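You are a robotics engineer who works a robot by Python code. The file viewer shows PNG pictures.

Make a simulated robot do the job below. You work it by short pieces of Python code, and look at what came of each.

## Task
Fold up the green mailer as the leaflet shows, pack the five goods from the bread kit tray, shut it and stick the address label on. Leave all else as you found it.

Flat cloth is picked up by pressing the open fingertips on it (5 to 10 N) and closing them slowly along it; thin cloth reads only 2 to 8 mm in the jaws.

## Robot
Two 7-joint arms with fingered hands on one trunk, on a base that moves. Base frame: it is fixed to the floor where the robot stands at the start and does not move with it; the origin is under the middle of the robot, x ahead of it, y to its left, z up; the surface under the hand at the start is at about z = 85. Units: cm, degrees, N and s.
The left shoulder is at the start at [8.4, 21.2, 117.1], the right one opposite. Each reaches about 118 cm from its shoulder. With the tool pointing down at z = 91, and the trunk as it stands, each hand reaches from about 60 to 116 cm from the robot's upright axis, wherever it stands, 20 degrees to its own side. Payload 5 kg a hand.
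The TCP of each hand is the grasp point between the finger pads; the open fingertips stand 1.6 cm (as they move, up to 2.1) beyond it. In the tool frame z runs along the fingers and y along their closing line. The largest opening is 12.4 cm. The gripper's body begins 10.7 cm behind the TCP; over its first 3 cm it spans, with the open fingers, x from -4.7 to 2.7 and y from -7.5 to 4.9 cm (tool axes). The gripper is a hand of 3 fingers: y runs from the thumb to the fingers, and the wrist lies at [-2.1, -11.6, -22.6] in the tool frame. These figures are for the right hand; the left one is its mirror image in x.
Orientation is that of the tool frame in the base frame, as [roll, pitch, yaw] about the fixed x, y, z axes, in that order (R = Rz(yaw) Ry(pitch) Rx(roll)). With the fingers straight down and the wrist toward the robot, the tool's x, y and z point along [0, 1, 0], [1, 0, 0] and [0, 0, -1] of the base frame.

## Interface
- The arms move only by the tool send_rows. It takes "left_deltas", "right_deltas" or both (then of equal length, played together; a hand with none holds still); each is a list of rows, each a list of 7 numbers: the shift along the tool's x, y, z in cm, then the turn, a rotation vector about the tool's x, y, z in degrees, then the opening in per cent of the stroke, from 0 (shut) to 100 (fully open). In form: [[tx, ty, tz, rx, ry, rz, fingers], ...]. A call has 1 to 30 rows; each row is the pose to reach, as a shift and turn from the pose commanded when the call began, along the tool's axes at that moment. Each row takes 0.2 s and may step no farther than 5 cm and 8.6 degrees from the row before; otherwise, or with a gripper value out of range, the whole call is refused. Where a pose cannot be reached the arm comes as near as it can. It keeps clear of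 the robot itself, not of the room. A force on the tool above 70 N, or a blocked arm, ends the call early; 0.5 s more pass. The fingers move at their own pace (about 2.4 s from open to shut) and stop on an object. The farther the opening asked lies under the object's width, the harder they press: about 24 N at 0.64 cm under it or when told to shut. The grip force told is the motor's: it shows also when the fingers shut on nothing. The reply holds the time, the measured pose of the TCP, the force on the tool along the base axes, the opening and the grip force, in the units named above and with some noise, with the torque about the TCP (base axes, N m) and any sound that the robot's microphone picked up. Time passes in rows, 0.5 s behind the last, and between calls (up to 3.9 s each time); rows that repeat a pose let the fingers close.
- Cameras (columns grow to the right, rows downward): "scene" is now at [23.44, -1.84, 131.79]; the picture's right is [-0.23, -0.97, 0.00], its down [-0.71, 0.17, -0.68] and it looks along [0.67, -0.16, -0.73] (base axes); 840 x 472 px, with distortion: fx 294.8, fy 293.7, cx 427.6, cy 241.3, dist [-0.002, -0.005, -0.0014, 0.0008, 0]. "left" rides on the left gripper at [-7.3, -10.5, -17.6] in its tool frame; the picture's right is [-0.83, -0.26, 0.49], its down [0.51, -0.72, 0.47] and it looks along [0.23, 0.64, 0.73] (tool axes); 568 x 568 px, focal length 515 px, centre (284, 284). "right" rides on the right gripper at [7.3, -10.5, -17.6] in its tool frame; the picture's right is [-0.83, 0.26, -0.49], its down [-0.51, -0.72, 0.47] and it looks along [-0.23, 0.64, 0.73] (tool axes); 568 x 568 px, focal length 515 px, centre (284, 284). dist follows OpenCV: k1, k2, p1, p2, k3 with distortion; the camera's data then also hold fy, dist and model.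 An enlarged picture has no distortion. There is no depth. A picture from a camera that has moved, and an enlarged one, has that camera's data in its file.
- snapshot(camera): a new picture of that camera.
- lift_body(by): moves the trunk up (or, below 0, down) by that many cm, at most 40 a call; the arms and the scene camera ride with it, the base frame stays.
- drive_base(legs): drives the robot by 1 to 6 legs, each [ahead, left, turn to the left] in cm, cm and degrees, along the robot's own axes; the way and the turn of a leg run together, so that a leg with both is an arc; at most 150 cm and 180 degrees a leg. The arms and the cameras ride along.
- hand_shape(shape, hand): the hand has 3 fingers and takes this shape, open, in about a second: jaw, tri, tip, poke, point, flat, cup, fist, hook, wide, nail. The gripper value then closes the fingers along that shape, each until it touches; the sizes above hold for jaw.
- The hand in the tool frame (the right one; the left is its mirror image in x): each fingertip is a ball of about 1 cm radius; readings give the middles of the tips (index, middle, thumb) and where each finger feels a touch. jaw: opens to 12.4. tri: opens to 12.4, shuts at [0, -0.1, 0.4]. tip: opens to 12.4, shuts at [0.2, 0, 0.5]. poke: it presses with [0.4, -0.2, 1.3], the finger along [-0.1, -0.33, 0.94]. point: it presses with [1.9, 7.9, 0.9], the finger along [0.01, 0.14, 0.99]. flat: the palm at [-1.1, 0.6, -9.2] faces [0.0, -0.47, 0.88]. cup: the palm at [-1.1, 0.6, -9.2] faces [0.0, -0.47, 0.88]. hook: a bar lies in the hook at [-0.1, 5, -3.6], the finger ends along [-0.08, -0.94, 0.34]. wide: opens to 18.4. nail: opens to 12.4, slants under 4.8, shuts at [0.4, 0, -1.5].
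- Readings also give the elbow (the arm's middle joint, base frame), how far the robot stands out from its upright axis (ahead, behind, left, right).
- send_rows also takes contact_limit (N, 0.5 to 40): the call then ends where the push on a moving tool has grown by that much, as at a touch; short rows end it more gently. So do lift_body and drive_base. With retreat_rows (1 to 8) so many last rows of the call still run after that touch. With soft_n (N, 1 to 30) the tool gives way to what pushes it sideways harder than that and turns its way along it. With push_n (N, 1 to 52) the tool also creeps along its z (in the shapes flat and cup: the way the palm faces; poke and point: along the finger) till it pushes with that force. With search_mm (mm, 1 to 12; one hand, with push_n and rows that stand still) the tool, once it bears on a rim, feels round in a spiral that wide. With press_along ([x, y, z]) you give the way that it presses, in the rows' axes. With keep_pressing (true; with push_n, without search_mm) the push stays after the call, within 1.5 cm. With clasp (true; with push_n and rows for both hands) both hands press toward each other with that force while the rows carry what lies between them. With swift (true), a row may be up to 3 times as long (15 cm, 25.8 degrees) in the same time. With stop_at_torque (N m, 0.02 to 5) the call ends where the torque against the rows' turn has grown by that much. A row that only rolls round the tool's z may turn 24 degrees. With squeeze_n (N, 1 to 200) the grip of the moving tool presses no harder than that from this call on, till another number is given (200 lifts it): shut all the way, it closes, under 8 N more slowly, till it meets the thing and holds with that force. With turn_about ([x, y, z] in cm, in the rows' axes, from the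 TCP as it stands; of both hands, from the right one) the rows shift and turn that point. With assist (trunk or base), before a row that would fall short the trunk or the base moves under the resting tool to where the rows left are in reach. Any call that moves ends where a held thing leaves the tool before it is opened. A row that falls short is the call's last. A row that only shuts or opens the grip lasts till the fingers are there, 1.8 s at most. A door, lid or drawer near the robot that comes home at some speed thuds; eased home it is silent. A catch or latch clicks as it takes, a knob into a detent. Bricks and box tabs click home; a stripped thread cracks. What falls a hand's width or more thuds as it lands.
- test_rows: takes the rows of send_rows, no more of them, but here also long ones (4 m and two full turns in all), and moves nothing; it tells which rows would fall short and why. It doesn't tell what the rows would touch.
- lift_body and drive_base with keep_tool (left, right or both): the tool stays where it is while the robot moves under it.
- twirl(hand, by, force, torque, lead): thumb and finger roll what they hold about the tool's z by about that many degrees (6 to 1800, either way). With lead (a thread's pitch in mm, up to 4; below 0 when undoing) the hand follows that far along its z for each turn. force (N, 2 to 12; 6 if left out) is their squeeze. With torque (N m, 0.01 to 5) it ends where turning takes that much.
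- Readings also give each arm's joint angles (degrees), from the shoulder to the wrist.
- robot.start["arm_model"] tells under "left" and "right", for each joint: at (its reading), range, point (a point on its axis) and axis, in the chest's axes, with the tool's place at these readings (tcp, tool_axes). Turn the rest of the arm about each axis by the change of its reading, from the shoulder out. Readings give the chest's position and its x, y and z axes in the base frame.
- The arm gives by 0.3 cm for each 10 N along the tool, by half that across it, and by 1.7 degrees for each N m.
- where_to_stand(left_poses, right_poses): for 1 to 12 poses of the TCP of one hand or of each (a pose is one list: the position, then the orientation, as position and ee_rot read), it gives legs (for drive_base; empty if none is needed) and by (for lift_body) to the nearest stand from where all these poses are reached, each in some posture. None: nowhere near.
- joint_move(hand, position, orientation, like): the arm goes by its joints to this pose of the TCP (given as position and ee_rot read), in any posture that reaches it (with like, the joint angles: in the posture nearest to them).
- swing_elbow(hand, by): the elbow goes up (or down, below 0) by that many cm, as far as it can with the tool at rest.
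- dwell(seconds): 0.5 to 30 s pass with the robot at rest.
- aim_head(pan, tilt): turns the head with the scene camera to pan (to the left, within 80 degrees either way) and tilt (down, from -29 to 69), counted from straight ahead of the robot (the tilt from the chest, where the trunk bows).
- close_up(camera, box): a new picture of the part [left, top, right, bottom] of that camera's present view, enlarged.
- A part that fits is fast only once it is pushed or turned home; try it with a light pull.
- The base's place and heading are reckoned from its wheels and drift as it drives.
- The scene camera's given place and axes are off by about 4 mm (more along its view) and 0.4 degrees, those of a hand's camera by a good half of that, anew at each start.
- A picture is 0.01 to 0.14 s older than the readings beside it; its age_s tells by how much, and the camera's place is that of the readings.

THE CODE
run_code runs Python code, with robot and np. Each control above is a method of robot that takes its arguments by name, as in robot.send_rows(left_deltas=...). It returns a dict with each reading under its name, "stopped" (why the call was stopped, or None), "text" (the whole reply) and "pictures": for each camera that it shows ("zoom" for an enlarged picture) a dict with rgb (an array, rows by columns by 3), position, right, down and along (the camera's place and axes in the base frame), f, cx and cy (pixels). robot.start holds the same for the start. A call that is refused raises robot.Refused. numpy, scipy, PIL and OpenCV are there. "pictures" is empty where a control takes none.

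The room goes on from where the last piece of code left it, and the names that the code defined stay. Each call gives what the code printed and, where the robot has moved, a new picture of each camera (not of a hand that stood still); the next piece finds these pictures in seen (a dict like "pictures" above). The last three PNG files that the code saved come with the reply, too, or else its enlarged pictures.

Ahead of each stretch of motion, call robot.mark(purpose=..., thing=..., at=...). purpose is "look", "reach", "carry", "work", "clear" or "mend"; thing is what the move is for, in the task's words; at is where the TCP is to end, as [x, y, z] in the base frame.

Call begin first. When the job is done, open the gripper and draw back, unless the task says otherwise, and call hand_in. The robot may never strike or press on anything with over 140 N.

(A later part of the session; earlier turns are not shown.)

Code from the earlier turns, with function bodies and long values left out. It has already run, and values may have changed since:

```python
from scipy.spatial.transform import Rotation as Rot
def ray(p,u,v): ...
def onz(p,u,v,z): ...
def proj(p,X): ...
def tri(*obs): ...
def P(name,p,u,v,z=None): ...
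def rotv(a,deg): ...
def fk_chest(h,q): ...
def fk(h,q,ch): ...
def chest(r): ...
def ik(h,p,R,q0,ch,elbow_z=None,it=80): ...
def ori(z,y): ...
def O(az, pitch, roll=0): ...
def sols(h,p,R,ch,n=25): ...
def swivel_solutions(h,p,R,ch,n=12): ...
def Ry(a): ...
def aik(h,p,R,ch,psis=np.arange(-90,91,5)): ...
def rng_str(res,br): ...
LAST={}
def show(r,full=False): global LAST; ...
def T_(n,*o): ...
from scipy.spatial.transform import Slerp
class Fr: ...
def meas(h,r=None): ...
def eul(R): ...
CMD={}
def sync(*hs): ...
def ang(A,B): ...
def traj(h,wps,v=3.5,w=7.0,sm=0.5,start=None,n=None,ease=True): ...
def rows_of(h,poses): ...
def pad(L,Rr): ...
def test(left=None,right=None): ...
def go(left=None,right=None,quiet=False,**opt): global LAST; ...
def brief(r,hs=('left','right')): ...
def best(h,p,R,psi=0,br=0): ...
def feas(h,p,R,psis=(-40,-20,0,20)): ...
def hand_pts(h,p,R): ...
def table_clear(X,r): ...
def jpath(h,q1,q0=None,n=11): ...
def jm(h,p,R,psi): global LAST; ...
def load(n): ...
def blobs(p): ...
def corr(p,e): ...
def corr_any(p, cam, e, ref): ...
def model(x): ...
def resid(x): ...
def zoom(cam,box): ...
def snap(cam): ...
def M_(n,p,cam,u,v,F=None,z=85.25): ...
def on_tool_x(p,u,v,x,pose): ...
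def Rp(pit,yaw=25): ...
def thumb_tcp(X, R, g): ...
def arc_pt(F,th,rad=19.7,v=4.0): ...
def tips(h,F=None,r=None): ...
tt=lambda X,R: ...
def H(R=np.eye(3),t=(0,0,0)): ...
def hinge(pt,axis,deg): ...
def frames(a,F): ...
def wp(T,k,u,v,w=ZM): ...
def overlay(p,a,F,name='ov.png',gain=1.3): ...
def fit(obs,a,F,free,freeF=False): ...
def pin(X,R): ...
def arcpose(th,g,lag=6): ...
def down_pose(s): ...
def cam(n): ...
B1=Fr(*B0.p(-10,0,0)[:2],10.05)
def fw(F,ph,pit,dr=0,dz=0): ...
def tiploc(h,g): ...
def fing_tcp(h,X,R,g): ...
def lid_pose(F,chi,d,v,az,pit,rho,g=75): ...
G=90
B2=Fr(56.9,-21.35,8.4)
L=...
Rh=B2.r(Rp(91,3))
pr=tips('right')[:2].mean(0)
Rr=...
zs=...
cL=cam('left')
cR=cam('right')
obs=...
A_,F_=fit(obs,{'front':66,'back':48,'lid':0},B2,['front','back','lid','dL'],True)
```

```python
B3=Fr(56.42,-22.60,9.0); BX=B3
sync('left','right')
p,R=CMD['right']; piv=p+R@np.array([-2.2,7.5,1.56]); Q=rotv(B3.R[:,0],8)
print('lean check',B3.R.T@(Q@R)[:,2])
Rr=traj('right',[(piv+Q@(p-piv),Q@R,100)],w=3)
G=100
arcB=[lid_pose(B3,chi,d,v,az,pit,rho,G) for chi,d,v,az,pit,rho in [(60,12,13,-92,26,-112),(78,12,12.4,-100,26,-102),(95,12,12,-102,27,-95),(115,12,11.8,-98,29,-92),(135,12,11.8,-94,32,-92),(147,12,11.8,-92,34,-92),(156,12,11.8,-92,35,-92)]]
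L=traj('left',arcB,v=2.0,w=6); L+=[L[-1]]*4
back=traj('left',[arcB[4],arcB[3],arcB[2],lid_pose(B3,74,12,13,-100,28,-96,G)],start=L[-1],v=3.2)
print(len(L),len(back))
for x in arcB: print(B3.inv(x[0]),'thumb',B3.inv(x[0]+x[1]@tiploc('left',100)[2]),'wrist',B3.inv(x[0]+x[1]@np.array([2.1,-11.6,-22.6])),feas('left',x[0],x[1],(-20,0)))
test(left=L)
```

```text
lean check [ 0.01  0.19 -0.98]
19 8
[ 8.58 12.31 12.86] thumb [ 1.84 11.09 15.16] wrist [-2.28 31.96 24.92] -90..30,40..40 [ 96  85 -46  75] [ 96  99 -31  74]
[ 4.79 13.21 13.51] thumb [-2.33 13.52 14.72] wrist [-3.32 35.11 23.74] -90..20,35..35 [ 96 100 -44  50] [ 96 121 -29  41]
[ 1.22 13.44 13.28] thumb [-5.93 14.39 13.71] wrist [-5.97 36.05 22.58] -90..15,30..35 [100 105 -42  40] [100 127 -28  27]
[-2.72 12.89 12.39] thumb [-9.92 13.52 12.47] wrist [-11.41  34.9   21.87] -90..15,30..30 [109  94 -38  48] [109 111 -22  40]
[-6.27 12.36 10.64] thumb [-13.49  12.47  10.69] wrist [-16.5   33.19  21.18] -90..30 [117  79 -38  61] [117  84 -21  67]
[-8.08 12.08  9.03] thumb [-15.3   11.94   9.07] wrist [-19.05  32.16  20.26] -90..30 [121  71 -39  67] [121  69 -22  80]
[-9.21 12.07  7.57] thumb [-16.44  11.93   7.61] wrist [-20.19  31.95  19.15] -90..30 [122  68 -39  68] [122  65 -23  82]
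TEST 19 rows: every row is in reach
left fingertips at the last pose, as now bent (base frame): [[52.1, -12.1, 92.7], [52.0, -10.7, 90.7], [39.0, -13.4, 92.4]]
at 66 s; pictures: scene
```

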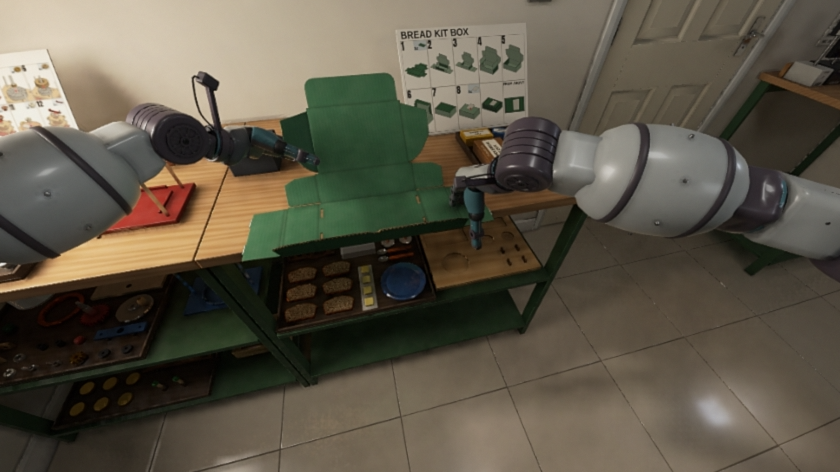

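```python
robot.mark(purpose='work',thing="mailer's back wall",at=list(L[-1][0]))
go(right=Rr+[Rr[-1]],push_n=25,keep_pressing=True,press_along=[float(x) for x in CMD['right'][1].T@np.array([0,0,-1.])],quiet=True)
r=go(L)
sL=snap('left'); sR=snap('right'); zs=zoom('scene',[215,105,495,300])
r=go(back)
overlay(zs,{'front':62,'back':150,'lid':6},B3,'ov1.png')
zs2=zoom('scene',[215,45,495,280]); overlay(zs2,{'front':62,'back':88,'lid':0},B3,'ov2.png')
```

```text
* left joints allow a turn about the tool's z of: [10.0, -170.0]
 left: box [-8.9  12.09  7.97] F [3.59 1.56 7.3 ] T [ 0.06 -0.6   0.14] w 11.57 gf 0.1 err 0.51 1.6
    q [89.3, 67.2, -69.8, 122.7, 63.9, -26.0, 79.4] elbow [-2.51, 34.0, 106.66]
    left_mean force [4.0, 1.82, 7.81]
    left_fingertips [[-0.79, 7.19, 0.42], [1.69, 6.86, 0.48], [0.04, -7.23, 0.22]]
    left_touch [None, [2.29, 7.1, 1.61], None]
 right: box [ -7.4  -20.71   2.02] F [ 0.75  0.89 25.5 ] T [-0.44 -1.87  0.12] w 11.8 gf 0.1 err 0.03 0.4
  * left joints allow a turn about the tool's z of: [130.0, -160.0]
 left: box [ 5.75 14.09 12.45] F [-0.11 -0.08  0.3 ] T [-0.03  0.02  0.  ] w 11.7 gf 0.1 err 0.1 0.4
    q [95.6, 53.8, -65.4, 93.6, 111.6, -36.9, 35.8] elbow [7.8, 29.36, 104.83]
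    left_fingertips [[-0.79, 7.19, 0.42], [1.63, 7.06, 0.48], [0.04, -7.23, 0.22]]
 right: box [ -7.38 -20.74   2.01] F [-0.77 -0.38 25.5 ] T [-0.47 -1.93  0.04] w 11.8 gf 0.1 err 0.02 0.5
at 76 s; pictures: scene, right, left, ov1.png, ov2.png
```

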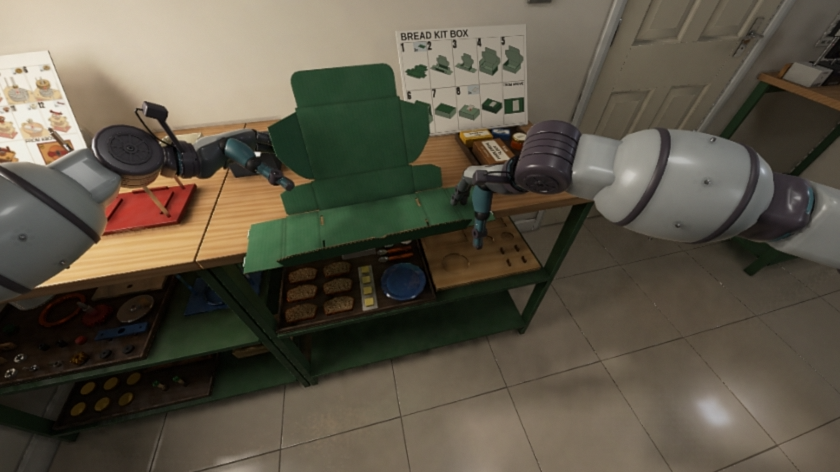

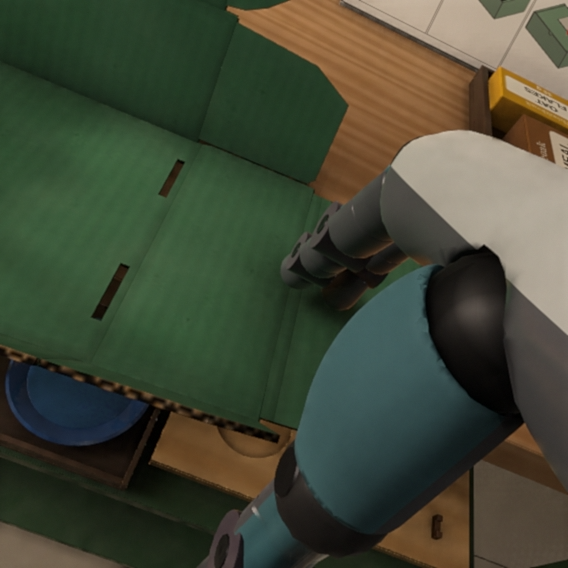

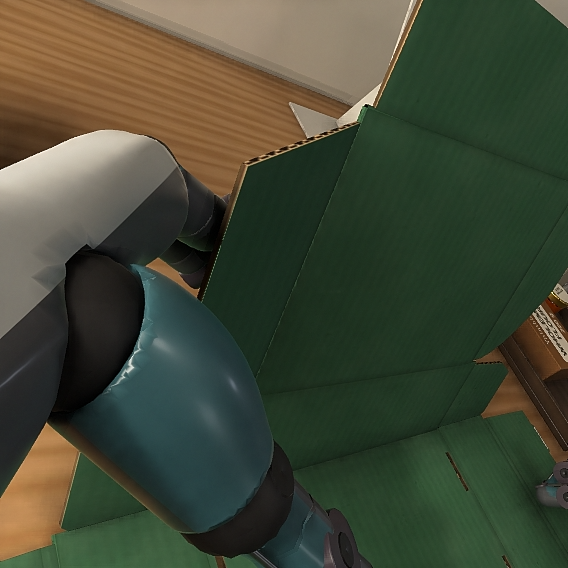

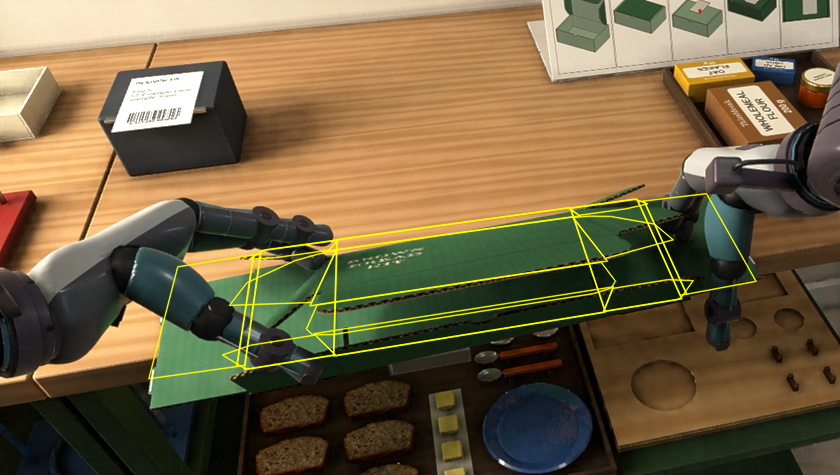

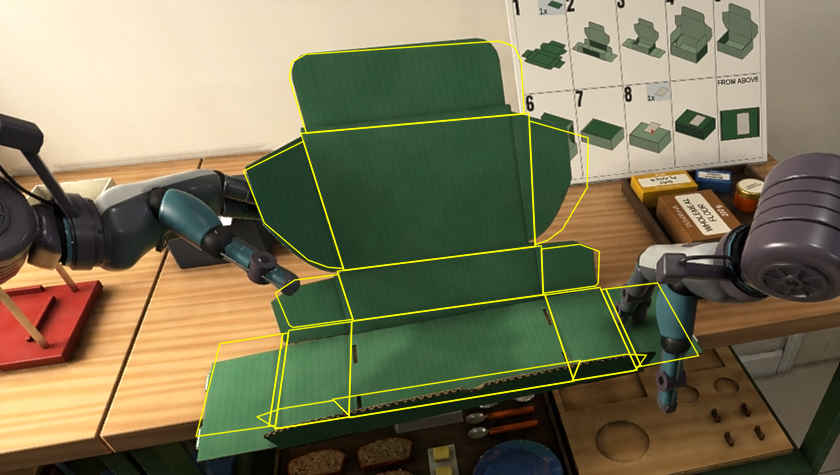

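```python
cL=cam('left'); cR=cam('right')
obs=[(zs2,'iL',(-7.27,27.27),(197,460)),(zs2,'iL',(7.27,27.27),(212,361)),(zs2,'iR',(-7.27,-27.27),(703,352)),(zs2,'base',(4.15,11.63),(355,354)),(zs2,'base',(4.15,-11.63),(548,317)),(zs2,'dL',(27.6,17.55),(244,168)),(zs2,'lid',(30.65,11.2),(301,129)),(zs2,'lid',(30.65,-11.2),(510,105)),(zs2,'FL',(-13.45,19.3),(265,435)),
(cL,'dL',(27.6,17.55),(244,163)),(cL,'lid',(30.65,11.2),(364,107)),(cL,'back',(15.25,-11.95),(477,362)),(cL,'base',(4.15,-11.63),(457,471)),(cL,'oL',(8,19.55),(53,534)),
(cR,'base',(8.1,-12.05),(198,143)),(cR,'base',(4.15,-11.63),(172,179)),(cR,'base',(-4.15,-11.63),(111,291)),(cR,'BR',(13.45,-19.3),(348,103)),(cR,'FR',(-13.45,-19.3),(279,440))]
A_,F_=fit(obs,{'front':62,'back':78,'lid':0},B3,['front','back','lid','dL'],True)
overlay(zs2,A_,F_,'ov1.png')
for b_,l_ in ((145,8),):
    overlay(sL,{'front':60,'back':b_,'lid':l_},F_,'ov2.png'); overlay(sR,{'front':60,'back':b_,'lid':l_},F_,'ov3.png')
print(tips('left',F_),tips('right',F_))
```

```text
{'front': 63.6, 'back': 70.9, 'lid': -3.4, 'dL': 16.9} Fr(55.01,-23.04,12.86,85.00) res [0.09 0.23 0.09 0.02 0.08 0.08 0.03 0.06 0.07 0.31 0.17 0.23 0.3  0.21 0.2  0.09 0.11 0.25 0.12]
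[[15.08 11.65 12.29]
 [14.97 12.77 10.15]
 [ 1.05 15.04 12.97]] [[ -0.35 -19.65   1.7 ]
 [ -0.18 -22.05   1.31]
 [-14.47 -19.55   1.6 ]]
at 76 s; pictures: ov1.png, ov2.png, ov3.png
```

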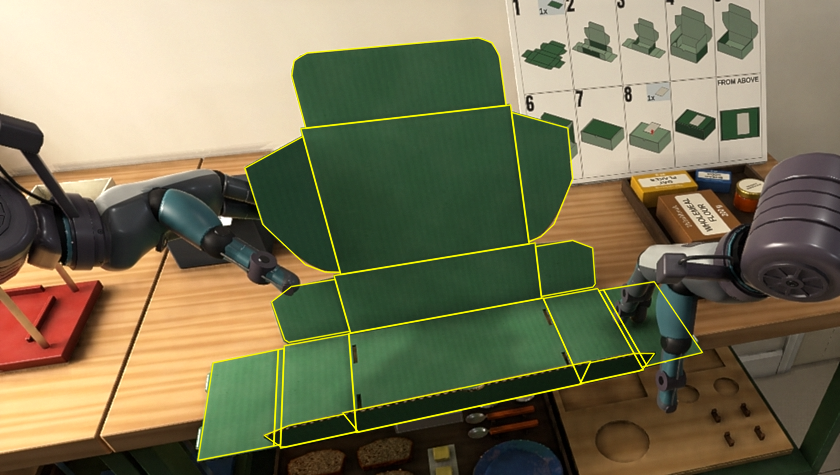

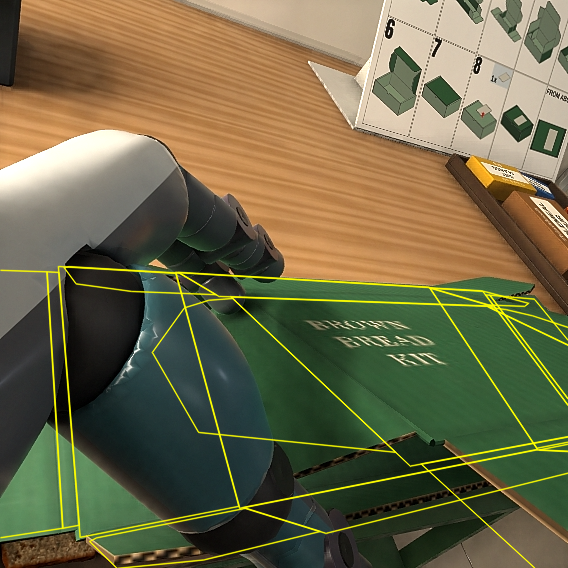

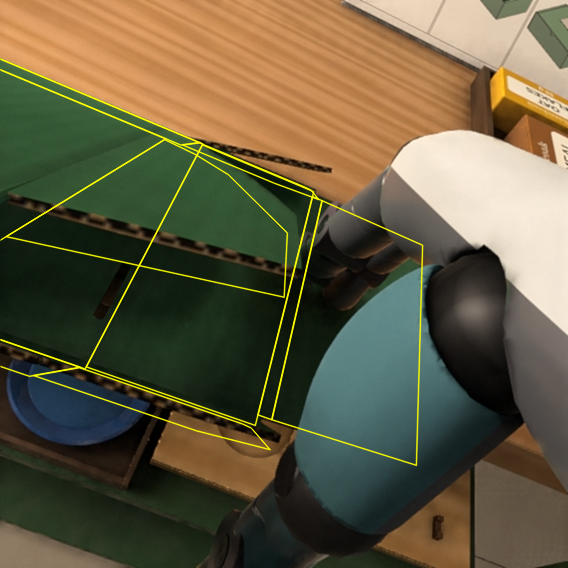

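```python
B4=F_; BX=B4; A4=dict(A_); A4['dL']=0
def ear_pose(h,F,a,k,psi,R,g,r=5.2,d=4.2,gap=0):
    s=1 if k[1]=='L' else -1; su=1 if k[0]=='B' else -1
    aa=dict(a); aa[k]=psi; T=frames(aa,F)
    X=wp(T,k,su*(8.1+d),s*(11.95+r)); n=T[k][:3,2]
    tl=tiploc(h,g)[:2]@R.T
    w=np.exp(2.0*(tl@n)); w/=w.sum(); c=w@tl
    return (X-n*(1.1+gap+(tl@n).max()-c@n)-c,R,g)
sync('left','right')
G=60; RE=B4.r(O(-92,42,-90))
st=ear_pose('left',B4,A4,'BL',0,RE,G,gap=1.6,r=5.0)
mid=(fing_tcp('left',B4.p(15,17.8,7.5),B4.r(O(-98,35,-92)),85),B4.r(O(-98,35,-92)),85)
L=traj('left',[mid,st],v=2.5)
Rh=B4.r(Rp(91,3))
Rr=traj('right',[(fing_tcp('right',B4.p(-0.5,-19.5,3.6),B4.r(Rp(91,8)),100),B4.r(Rp(91,8)),100),(fing_tcp('right',B4.p(-0.6,-1.5,3.6),Rh,100),Rh,100),(fing_tcp('right',B4.p(0,0,1.75),Rh,100),Rh,100,2)],v=4)
BLs=[ear_pose('left',B4,A4,'BL',ps,RE,G,d=d_) for ps,d_ in ((10,4.2),(30,4.0),(50,3.8),(70,3.6),(90,3.5),(110,3.5),(125,3.5),(138,3.5))]
FLs=[ear_pose('left',B4,A4,'FL',ps,RE,G,d=d_) for ps,d_ in ((10,4.4),(30,4.1),(50,3.7),(70,3.4),(90,3.2),(110,3.2),(125,3.2),(138,3.2))]
def tp(h,x,F): return np.array([F.inv(x[0]+x[1]@t) for t in tiploc(h,x[2])]).round(1).tolist()
for x in [st]+BLs+FLs: print(tp('left',x,B4))
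if test(L,Rr):
    robot.mark(purpose='reach',thing="mailer's back left ear",at=list(st[0]))
    go(L,Rr,quiet=True)
    r=go(right=[CMD['right']+(100,)]*5,push_n=22,keep_pressing=True)
    zs=zoom('scene',[215,105,495,300]); overlay(zs,A4,B4,'ov1.png'); print(tips('left'))
```

```text
[[12.1, 16.6, 3.6], [12.2, 18.2, 1.8], [2.7, 17.6, 3.1]]
[[9.8, 17.1, 4.3], [9.8, 18.6, 2.5], [0.3, 18.1, 3.7]]
[[7.9, 16.9, 4.5], [8.0, 18.5, 2.7], [-1.5, 17.9, 4.0]]
[[6.3, 16.1, 4.8], [6.3, 17.7, 3.1], [-3.2, 17.1, 4.3]]
[[5.0, 14.8, 5.1], [5.1, 16.3, 3.3], [-4.4, 15.8, 4.5]]
[[4.3, 13.0, 5.2], [4.4, 14.6, 3.4], [-5.1, 14.0, 4.7]]
[[4.2, 11.2, 5.3], [4.3, 12.8, 3.5], [-5.2, 12.2, 4.8]]
[[4.5, 9.8, 5.3], [4.6, 11.3, 3.5], [-4.9, 10.7, 4.8]]
[[5.1, 8.5, 5.3], [5.1, 10.1, 3.5], [-4.4, 9.5, 4.8]]
[[-10.3, 17.1, 4.2], [-10.3, 18.7, 2.4], [-19.8, 18.1, 3.6]]
[[-8.5, 17.0, 4.6], [-8.5, 18.5, 2.8], [-18.0, 17.9, 4.1]]
[[-6.8, 16.1, 4.9], [-6.8, 17.7, 3.2], [-16.3, 17.1, 4.4]]
[[-5.6, 14.8, 5.2], [-5.5, 16.3, 3.4], [-15.1, 15.8, 4.7]]
[[-4.9, 13.0, 5.4], [-4.8, 14.6, 3.6], [-14.3, 14.0, 4.9]]
[[-4.8, 11.2, 5.5], [-4.7, 12.8, 3.7], [-14.2, 12.2, 5.0]]
[[-5.1, 9.7, 5.5], [-5.0, 11.3, 3.7], [-14.5, 10.7, 5.0]]
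[[-5.6, 8.5, 5.4], [-5.5, 10.1, 3.6], [-15.1, 9.5, 4.9]]
TEST 9 rows: every row is in reach
left fingertips at the last pose, as now bent (base frame): [[65.6, -3.7, 88.6], [65.2, -2.1, 86.7], [51.3, -5.7, 88.1]]
right fingertips at the last pose, as now bent (base frame): [[54.3, -21.8, 85.2], [55.1, -24.2, 85.0], [40.8, -25.8, 86.7]]
  * right joints allow a turn about the tool's z of: [100.0, -240.0]
 left: box [ 7.27 17.6   3.21] F [-0.82 -0.02  0.5 ] T [0.01 0.03 0.  ] w 7.42 gf 0.0 err 0.19 0.2
 right: box [-6.98  0.43  2.12] F [-1.9  -4.28 20.1 ] T [-0.52 -1.53 -0.35] w 11.74 gf 0.1 err 0.0 0.0
    q [100.5, 37.8, -75.4, 120.6, 42.9, -87.8, 76.0] elbow [34.18, -73.3, 103.54]
    right_mean force [-1.01, -5.14, 20.85]
    right_still pressing with 22
    right_fingertips [[0.82, 6.88, 0.57], [-1.56, 7.2, 0.48], [-0.03, -7.21, 0.31]]
    right_touch [None, [-2.13, 7.58, 1.47], None]
[[11.9  16.59  3.44]
 [11.98 18.17  1.64]
 [ 2.46 17.48  2.95]]
at 83 s; pictures: scene, right, left, ov1.png
```

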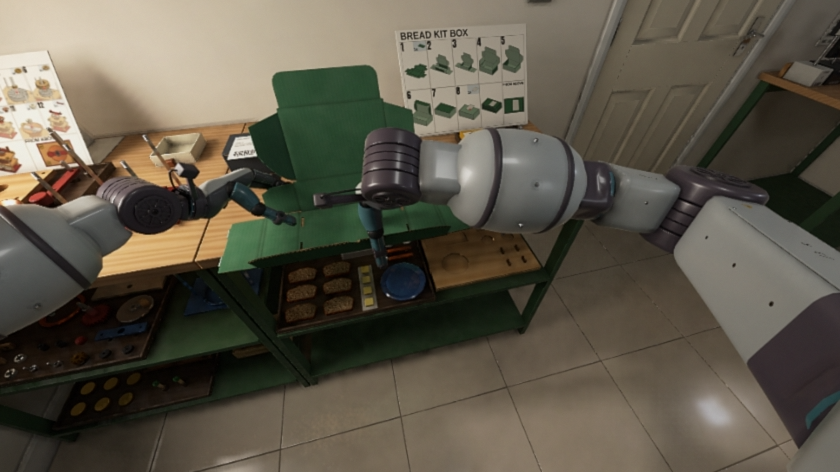

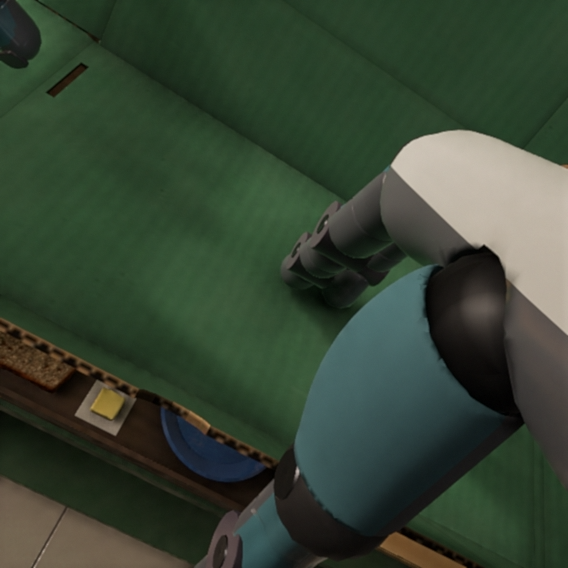

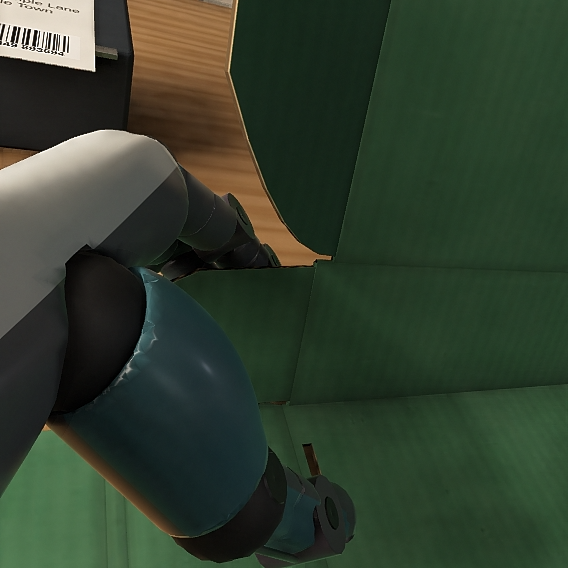

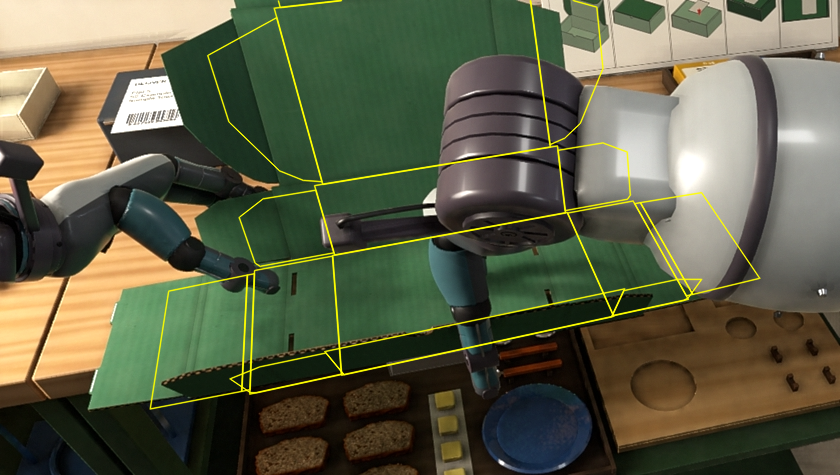

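```python
cL=cam('left'); cR=cam('right')
obs=[(zs,'iL',(-7.27,27.27),(89,408)),(zs,'iL',(7.27,27.27),(120,290)),(zs,'base',(4.15,11.63),(294,284)),(zs,'dL',(27.6,17.55),(163,54)),(zs,'FL',(-13.45,19.3),(162,385)),(zs,'BL',(13.45,19.3),(198,216)),(zs,'FR',(-13.45,-19.3),(651,296)),
(cL,'dL',(22,17.55),(229,72)),(cL,'lid',(15.35,11.2),(333,259)),(cL,'base',(8.1,12.05),(288,403)),
(cR,'base',(8.1,12.05),(100,40)),(cR,'base',(4.15,11.63),(68,80))]
A_,F_=fit(obs,A4,Fr(54,-19,12),['front','back','lid','dL'],True)
overlay(zs,A_,F_,'ov1.png'); overlay(cL,A_,F_,'ov2.png'); print(tips('left',F_),tips('right',F_), B1.inv(F_.o))
```

```text
{'front': 63.5, 'back': 68.7, 'lid': -5.2, 'dL': 22.4} Fr(54.10,-18.70,10.12,85.00) res [0.11 0.33 0.06 0.06 0.11 0.26 0.11 0.03 0.23 0.43 0.33 0.22]
[[11.23 12.7   3.44]
 [11.23 14.29  1.64]
 [ 1.75 13.14  2.95]] [[ -0.03  -3.27   1.36]
 [  0.37  -5.64   1.3 ]
 [-14.07  -4.6    2.06]] [-1.13  2.79  0.  ]
at 83 s; pictures: ov1.png, ov2.png
```

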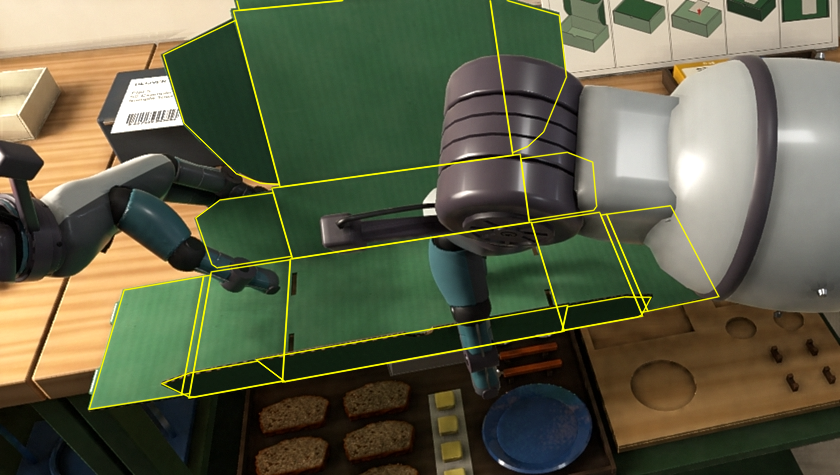

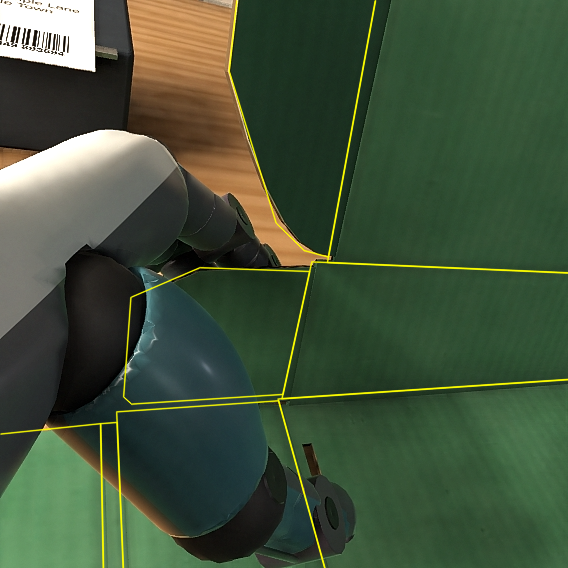

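```python
B5=F_; BX=B5; A5=dict(A_)
sync('left')
RE=B5.r(O(-92,42,-90)); G=60
PS=((10,4.2),(30,4.0),(50,3.8),(70,3.6),(90,3.5),(110,3.5),(125,3.5),(138,3.5))
st=ear_pose('left',B5,A5,'BL',0,RE,G,gap=0.8,r=4.6)
BLs=[ear_pose('left',B5,A5,'BL',ps,RE,G,d=d_) for ps,d_ in PS]
L=traj('left',[st]+BLs,v=1.7); L+=[L[-1]]*3
robot.mark(purpose='work',thing="mailer's back left ear",at=list(L[-1][0]))
r=go(L); sL=snap('left'); sR=snap('right')
def ftp(F,u,v,h,R,g,hand='left'): return (F.p(u,v,h)-R@tiploc(hand,g)[0],R,g)   # index tip at (u,v,h)
L=traj('left',[ftp(B5,3.4,12.5,5.3,RE,G),ftp(B5,2.0,17,5.0,RE,G),ftp(B5,-2,21.8,4.8,RE,G),ftp(B5,-12.5,22,4.4,RE,G),ftp(B5,-14.2,19.5,4.2,RE,G),ftp(B5,-13.6,17.2,4.1,RE,G)],v=3.2)
robot.mark(purpose='reach',thing="mailer's front left ear",at=list(L[-1][0]))
r=go(L)
overlay(sR,dict(A5,BL=130,back=62),B5,'ov2.png')
zs=zoom('scene',[205,105,485,300]); overlay(zs,dict(A5,BL=70),B5,'ov1.png')
```

```text
* left joints allow a turn about the tool's z of: [10.0, -140.0]
 left: box [0.8  9.63 5.15] F [-0.6   0.62  0.2 ] T [-0.04 -0.04  0.02] w 7.55 gf 0.1 err 0.24 0.4
    q [97.2, 61.5, -76.0, 111.1, 71.3, -29.5, 67.7] elbow [3.1, 32.24, 106.82]
    left_mean force [-0.38, 0.39, 0.79]
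    left_fingertips [[-0.74, 4.66, 0.49], [1.66, 4.68, 0.52], [-0.01, -4.81, 0.38]]
    left_touch [[-1.37, 5.08, 1.6], None, None]
 right: box [-6.68 -4.36  2.24] F [ 0.79 -4.1  22.  ] T [-0.45 -1.65 -0.28] w 11.67 gf 0.1 err 0.22 0.3
  * left joints allow a turn about the tool's z of: [0.0, -130.0]
 left: box [-18.04  18.15   3.86] F [-0.45 -0.23  0.  ] T [-0.01 -0.01 -0.03] w 7.45 gf 0.0 err 0.28 0.4
    q [85.3, 86.2, -75.1, 132.7, 66.6, -18.8, 69.5] elbow [-15.97, 36.58, 113.91]
    left_fingertips [[-0.89, 4.67, 0.5], [1.66, 4.68, 0.52], [-0.01, -4.81, 0.38]]
 right: box [-6.67 -4.36  2.22] F [ 1.38 -3.09 22.4 ] T [-0.48 -1.6  -0.26] w 11.64 gf 0.1 err 0.22 0.2
at 90 s; pictures: scene, left, ov2.png, ov1.png
```

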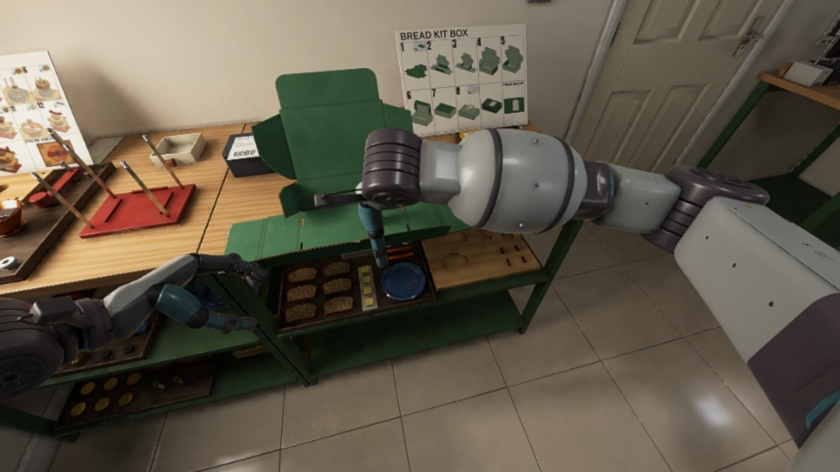

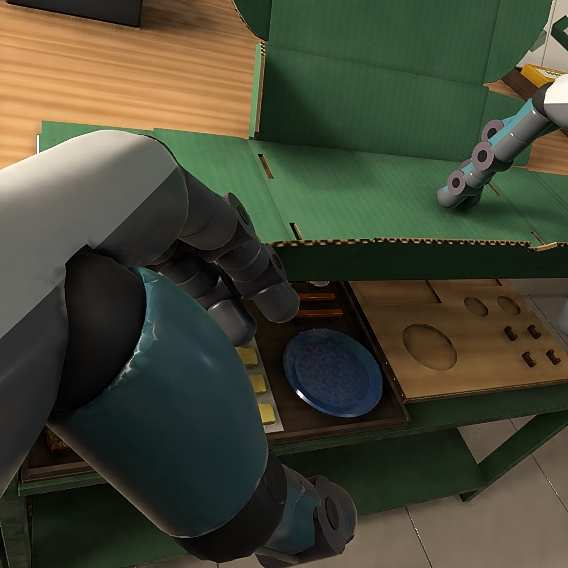

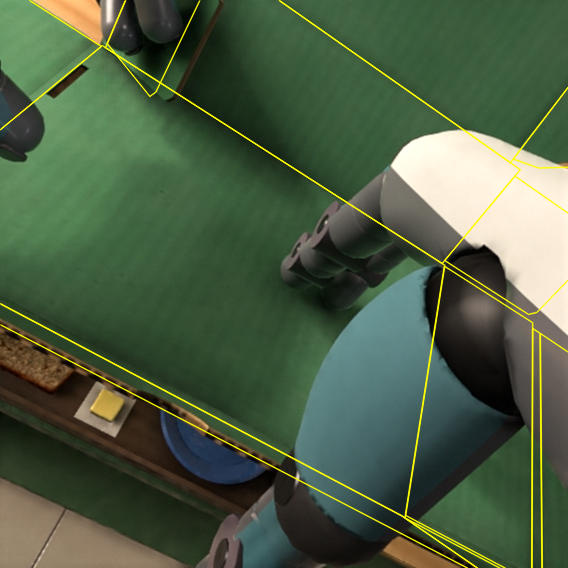

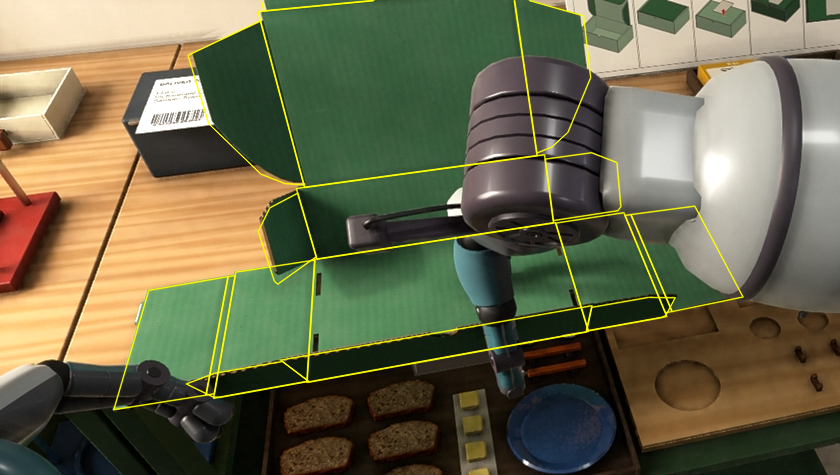

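```python
sync('left')
PSF=((8,4.4),(30,4.1),(50,3.7),(70,3.4),(90,3.2),(110,3.2),(125,3.2),(140,3.3),(152,3.4))
FLs=[ear_pose('left',B5,A5,'FL',ps,RE,G,d=d_) for ps,d_ in PSF]
L=traj('left',FLs,v=1.7); L+=[L[-1]]*3
L2=traj('left',[FLs[6],ftp(B5,-3.9,12.5,5.8,RE,G),ftp(B5,-3.2,16.5,7.0,RE,G),ftp(B5,-3.0,17.5,12,RE,G)],v=3,start=L[-1])
if test(L+L2):
    robot.mark(purpose='work',thing="mailer's front left ear",at=list(L[-1][0]))
    r=go(L+L2)
    zs=zoom('scene',[205,105,485,300]); overlay(zs,dict(A5,BL=70,FL=75),B5,'ov1.png')
```

```text
TEST 24 rows: every row is in reach
left fingertips at the last pose, as now bent (base frame): [[48.0, -2.1, 97.0], [47.7, -0.4, 95.2], [38.5, -2.7, 96.5]]
  * left joints allow a turn about the tool's z of: [10.0, -140.0]
 left: box [-7.69 18.61 11.75] F [-0.89 -0.45  0.1 ] T [-0.02  0.03 -0.01] w 7.5 gf 0.1 err 0.08 0.3
    q [96.8, 78.1, -71.9, 121.3, 88.6, -29.7, 54.8] elbow [-9.24, 36.14, 112.78]
    left_fingertips [[-0.89, 4.67, 0.5], [1.66, 4.68, 0.52], [-0.01, -4.81, 0.38]]
 right: box [-6.64 -4.33  2.21] F [ 1.53 -2.81 22.  ] T [-0.47 -1.72 -0.22] w 11.63 gf 0.1 err 0.23 0.4
at 98 s; pictures: scene, left, ov1.png
```

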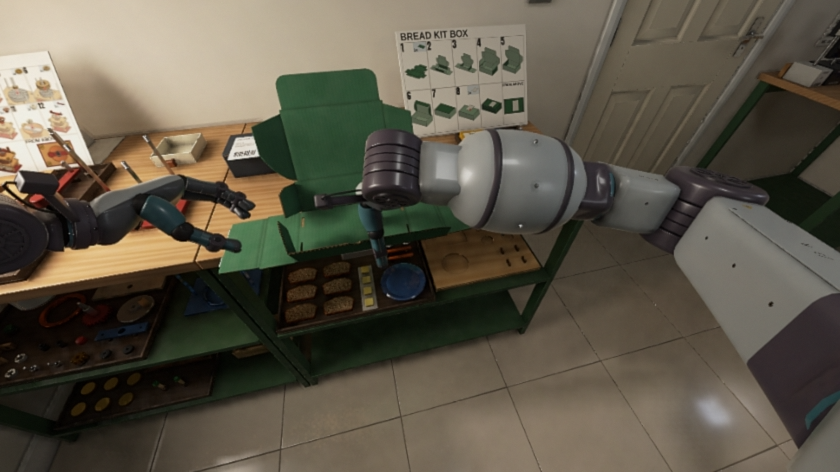

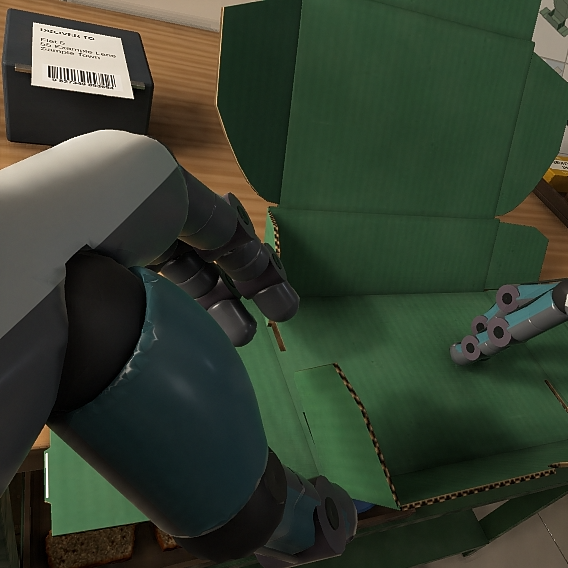

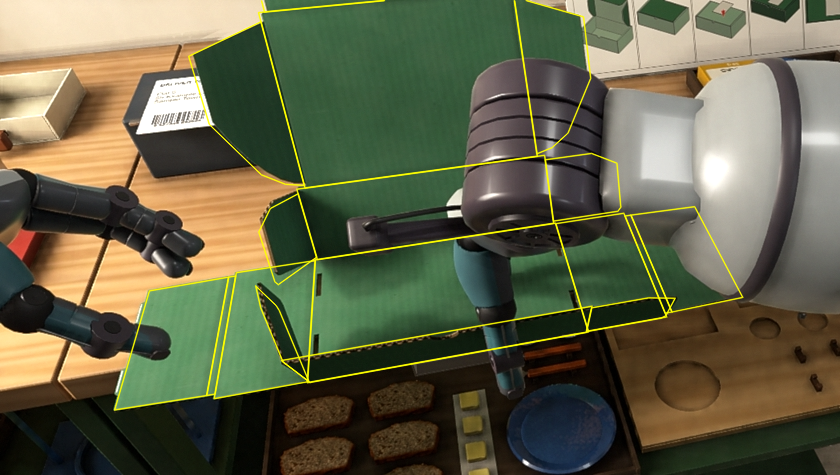

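```python
def sync(*hs):
    for h in hs or ('left','right'):
        p,R=meas(h); F=np.array(LAST[h+'_wrist_force']); Tq=np.array(LAST[h+'_torque'])
        if np.linalg.norm(F)>3:
            f=R.T@F; p=p-R@(f*[0.015,0.015,0.03]); R=Rot.from_rotvec(-np.radians(1.7)*Tq).as_matrix()@R
        CMD[h]=(p,R)
sync()
RER=B5.r(O(92,42,90)); G=60
p,R=CMD['right']
Rmid=Slerp([0,1],Rot.from_matrix([R,RER]))(0.55).as_matrix()
stR=ear_pose('right',B5,A5,'BR',0,RER,G,gap=1.7,r=5.0)
Rr=traj('right',[(p+[0,0,2.5],R,100,1.6),(p+[0,0,9],R,100),ftp(B5,3,-15,13.5,Rmid,85,'right'),ftp(B5,9,-23,9.5,RER,G,'right'),ftp(B5,13,-21.5,4.6,RER,G,'right'),stR+(2.2,)],v=3.8)
RLh=B5.r(O(-15,97))
L=[CMD['left']+(60,)]*2+traj('left',[(fing_tcp('left',B5.p(-1.2,12,13),B5.r(O(-15,95,0))@rotv([0,1,0],-22),85),B5.r(O(-15,95,0))@rotv([0,1,0],-22),85),(fing_tcp('left',B5.p(-0.9,3.2,10.5),RLh,100),RLh,100),(fing_tcp('left',B5.p(-0.9,2.2,1.75),RLh,100),RLh,100,2.6)],v=3.2)
print(len(L),len(Rr))
L,Rr=pad(L,Rr)
for a,b in zip(L,Rr):
    cl=B5.inv(a[0]+a[1]@np.array([-7.3,-10.5,-17.6])); cr=B5.inv(b[0]+b[1]@np.array([7.3,-10.5,-17.6]))
    print(tp('left',a,B5)[0],tp('left',a,B5)[2],'|',tp('right',b,B5)[0],tp('right',b,B5)[2],'cams',np.round(np.linalg.norm(cl-cr),1))
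test(L,Rr)
```

```text
16 17
[-3.0, 17.6, 12.1] [-12.5, 18.6, 11.6] | [0.4, -3.1, 0.7] [-13.9, -4.6, 1.9] cams 27.4
[-3.0, 17.6, 12.1] [-12.5, 18.6, 11.6] | [0.4, -3.1, 1.7] [-13.9, -4.6, 2.9] cams 27.1
[-3.0, 17.4, 12.1] [-12.5, 18.5, 11.6] | [0.4, -3.1, 3.6] [-13.9, -4.6, 4.9] cams 26.5
[-2.7, 16.5, 12.3] [-12.6, 18.0, 11.9] | [0.4, -3.2, 6.8] [-13.9, -4.6, 8.0] cams 24.6
[-2.4, 15.1, 12.7] [-12.8, 17.2, 12.5] | [0.7, -4.4, 9.7] [-13.4, -5.8, 10.8] cams 24.0
[-2.0, 13.6, 13.0] [-13.0, 16.4, 13.1] | [1.3, -7.3, 11.0] [-12.3, -8.8, 11.8] cams 26.3
[-1.7, 12.2, 13.2] [-13.2, 15.6, 13.8] | [2.0, -10.6, 12.1] [-11.1, -12.0, 12.6] cams 29.1
[-1.5, 10.2, 13.1] [-13.5, 14.2, 14.1] | [2.9, -13.9, 13.0] [-9.7, -15.3, 13.2] cams 31.3
[-1.4, 7.7, 12.4] [-13.9, 11.9, 13.7] | [4.3, -16.7, 12.6] [-7.5, -18.0, 12.6] cams 31.9
[-1.3, 5.0, 11.5] [-14.3, 9.4, 13.1] | [6.2, -19.3, 11.4] [-4.6, -20.5, 11.1] cams 32.3
[-1.2, 2.6, 10.3] [-14.7, 7.1, 12.1] | [8.1, -21.6, 10.1] [-1.9, -22.7, 9.6] cams 33.0
[-1.2, 1.8, 8.2] [-14.8, 6.3, 10.1] | [10.1, -22.4, 8.1] [0.6, -23.4, 7.6] cams 34.2
[-1.2, 1.5, 5.8] [-14.8, 6.0, 7.7] | [12.2, -21.6, 5.5] [2.7, -22.6, 5.0] cams 34.1
[-1.2, 1.2, 3.4] [-14.8, 5.7, 5.3] | [12.8, -20.0, 4.2] [3.3, -21.0, 3.7] cams 32.6
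[-1.2, 1.1, 1.9] [-14.8, 5.5, 3.8] | [12.5, -18.0, 3.7] [3.1, -19.0, 3.2] cams 30.6
[-1.2, 1.0, 1.8] [-14.8, 5.5, 3.7] | [12.4, -16.8, 3.4] [2.9, -17.8, 2.9] cams 29.4
[-1.2, 1.0, 1.8] [-14.8, 5.5, 3.7] | [12.4, -16.6, 3.3] [2.9, -17.6, 2.8] cams 29.3
TEST 17 rows: every row is in reach
left fingertips at the last pose, as now bent (base frame): [[50.2, -17.8, 86.9], [50.4, -15.3, 86.9], [40.9, -16.1, 88.2]]
right fingertips at the last pose, as now bent (base frame): [[70.9, -32.4, 87.6], [71.6, -33.9, 85.8], [57.1, -36.2, 87.3]]
at 99 s; pictures: scene, right
```

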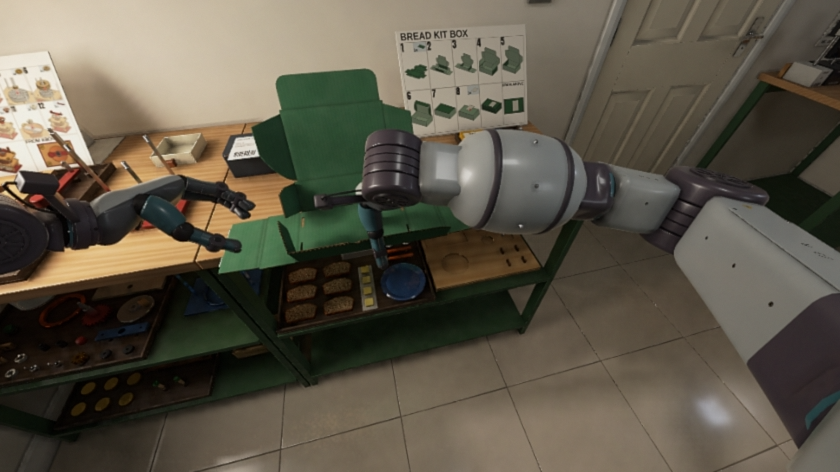

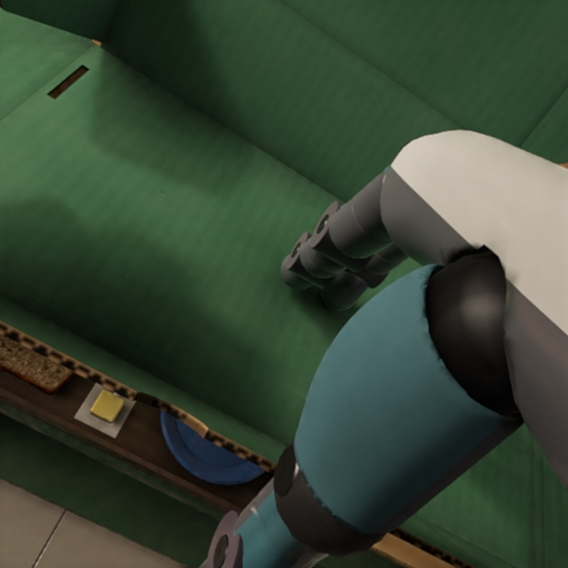

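```python
robot.mark(purpose='reach',thing="mailer's back right ear",at=list(stR[0]))
go(L,Rr,quiet=True)
p0,R0=CMD['left']; X=p0+R0@tiploc('left',100)[:2].mean(0)
Lc=[(p0,R0,100)]*3+[(fing_tcp('left',X,R0,g),R0,g) for g in (93,86,79,72,65,60,60,60)]
r=go(Lc,push_n=20,keep_pressing=True)
print(tips('left'),tips('right'))
zs=zoom('scene',[235,105,515,300]); overlay(zs,dict(A5,BL=70,FL=73,front=85),B5,'ov1.png')
```

```text
* left joints allow a turn about the tool's z of: [220.0, -140.0]
 left: box [-5.66  3.19  2.18] F [-1.03  1.61 19.2 ] T [-0.25 -0.65  0.12] w 5.48 gf 1.7 err 0.0 0.0
    q [110.7, 44.0, -85.5, 118.1, 53.8, -75.2, 63.0] elbow [16.36, 24.74, 110.39]
    left_mean force [-1.84, 1.09, 17.95]
    left_still pressing with 20
    left_fingertips [[-0.78, 3.46, 0.35], [1.57, 3.84, 0.4], [-0.14, -3.74, 0.32]]
    left_touch [[-1.32, 3.6, 1.49], [1.2, 3.48, 1.55], [0.14, -2.74, 0.12]]
 right: box [  7.08 -17.63   2.72] F [-0.25 -1.38  1.7 ] T [-0.03 -0.1   0.  ] w 7.54 gf 0.0 err 0.65 0.4
[[-2.57  1.56  1.51]
 [-1.6   3.73  1.42]
 [-9.33  4.02  2.21]] [[ 11.81 -16.53   2.9 ]
 [ 11.86 -18.09   1.14]
 [  2.25 -17.47   2.49]]
at 107 s; pictures: scene, right, left, ov1.png
```

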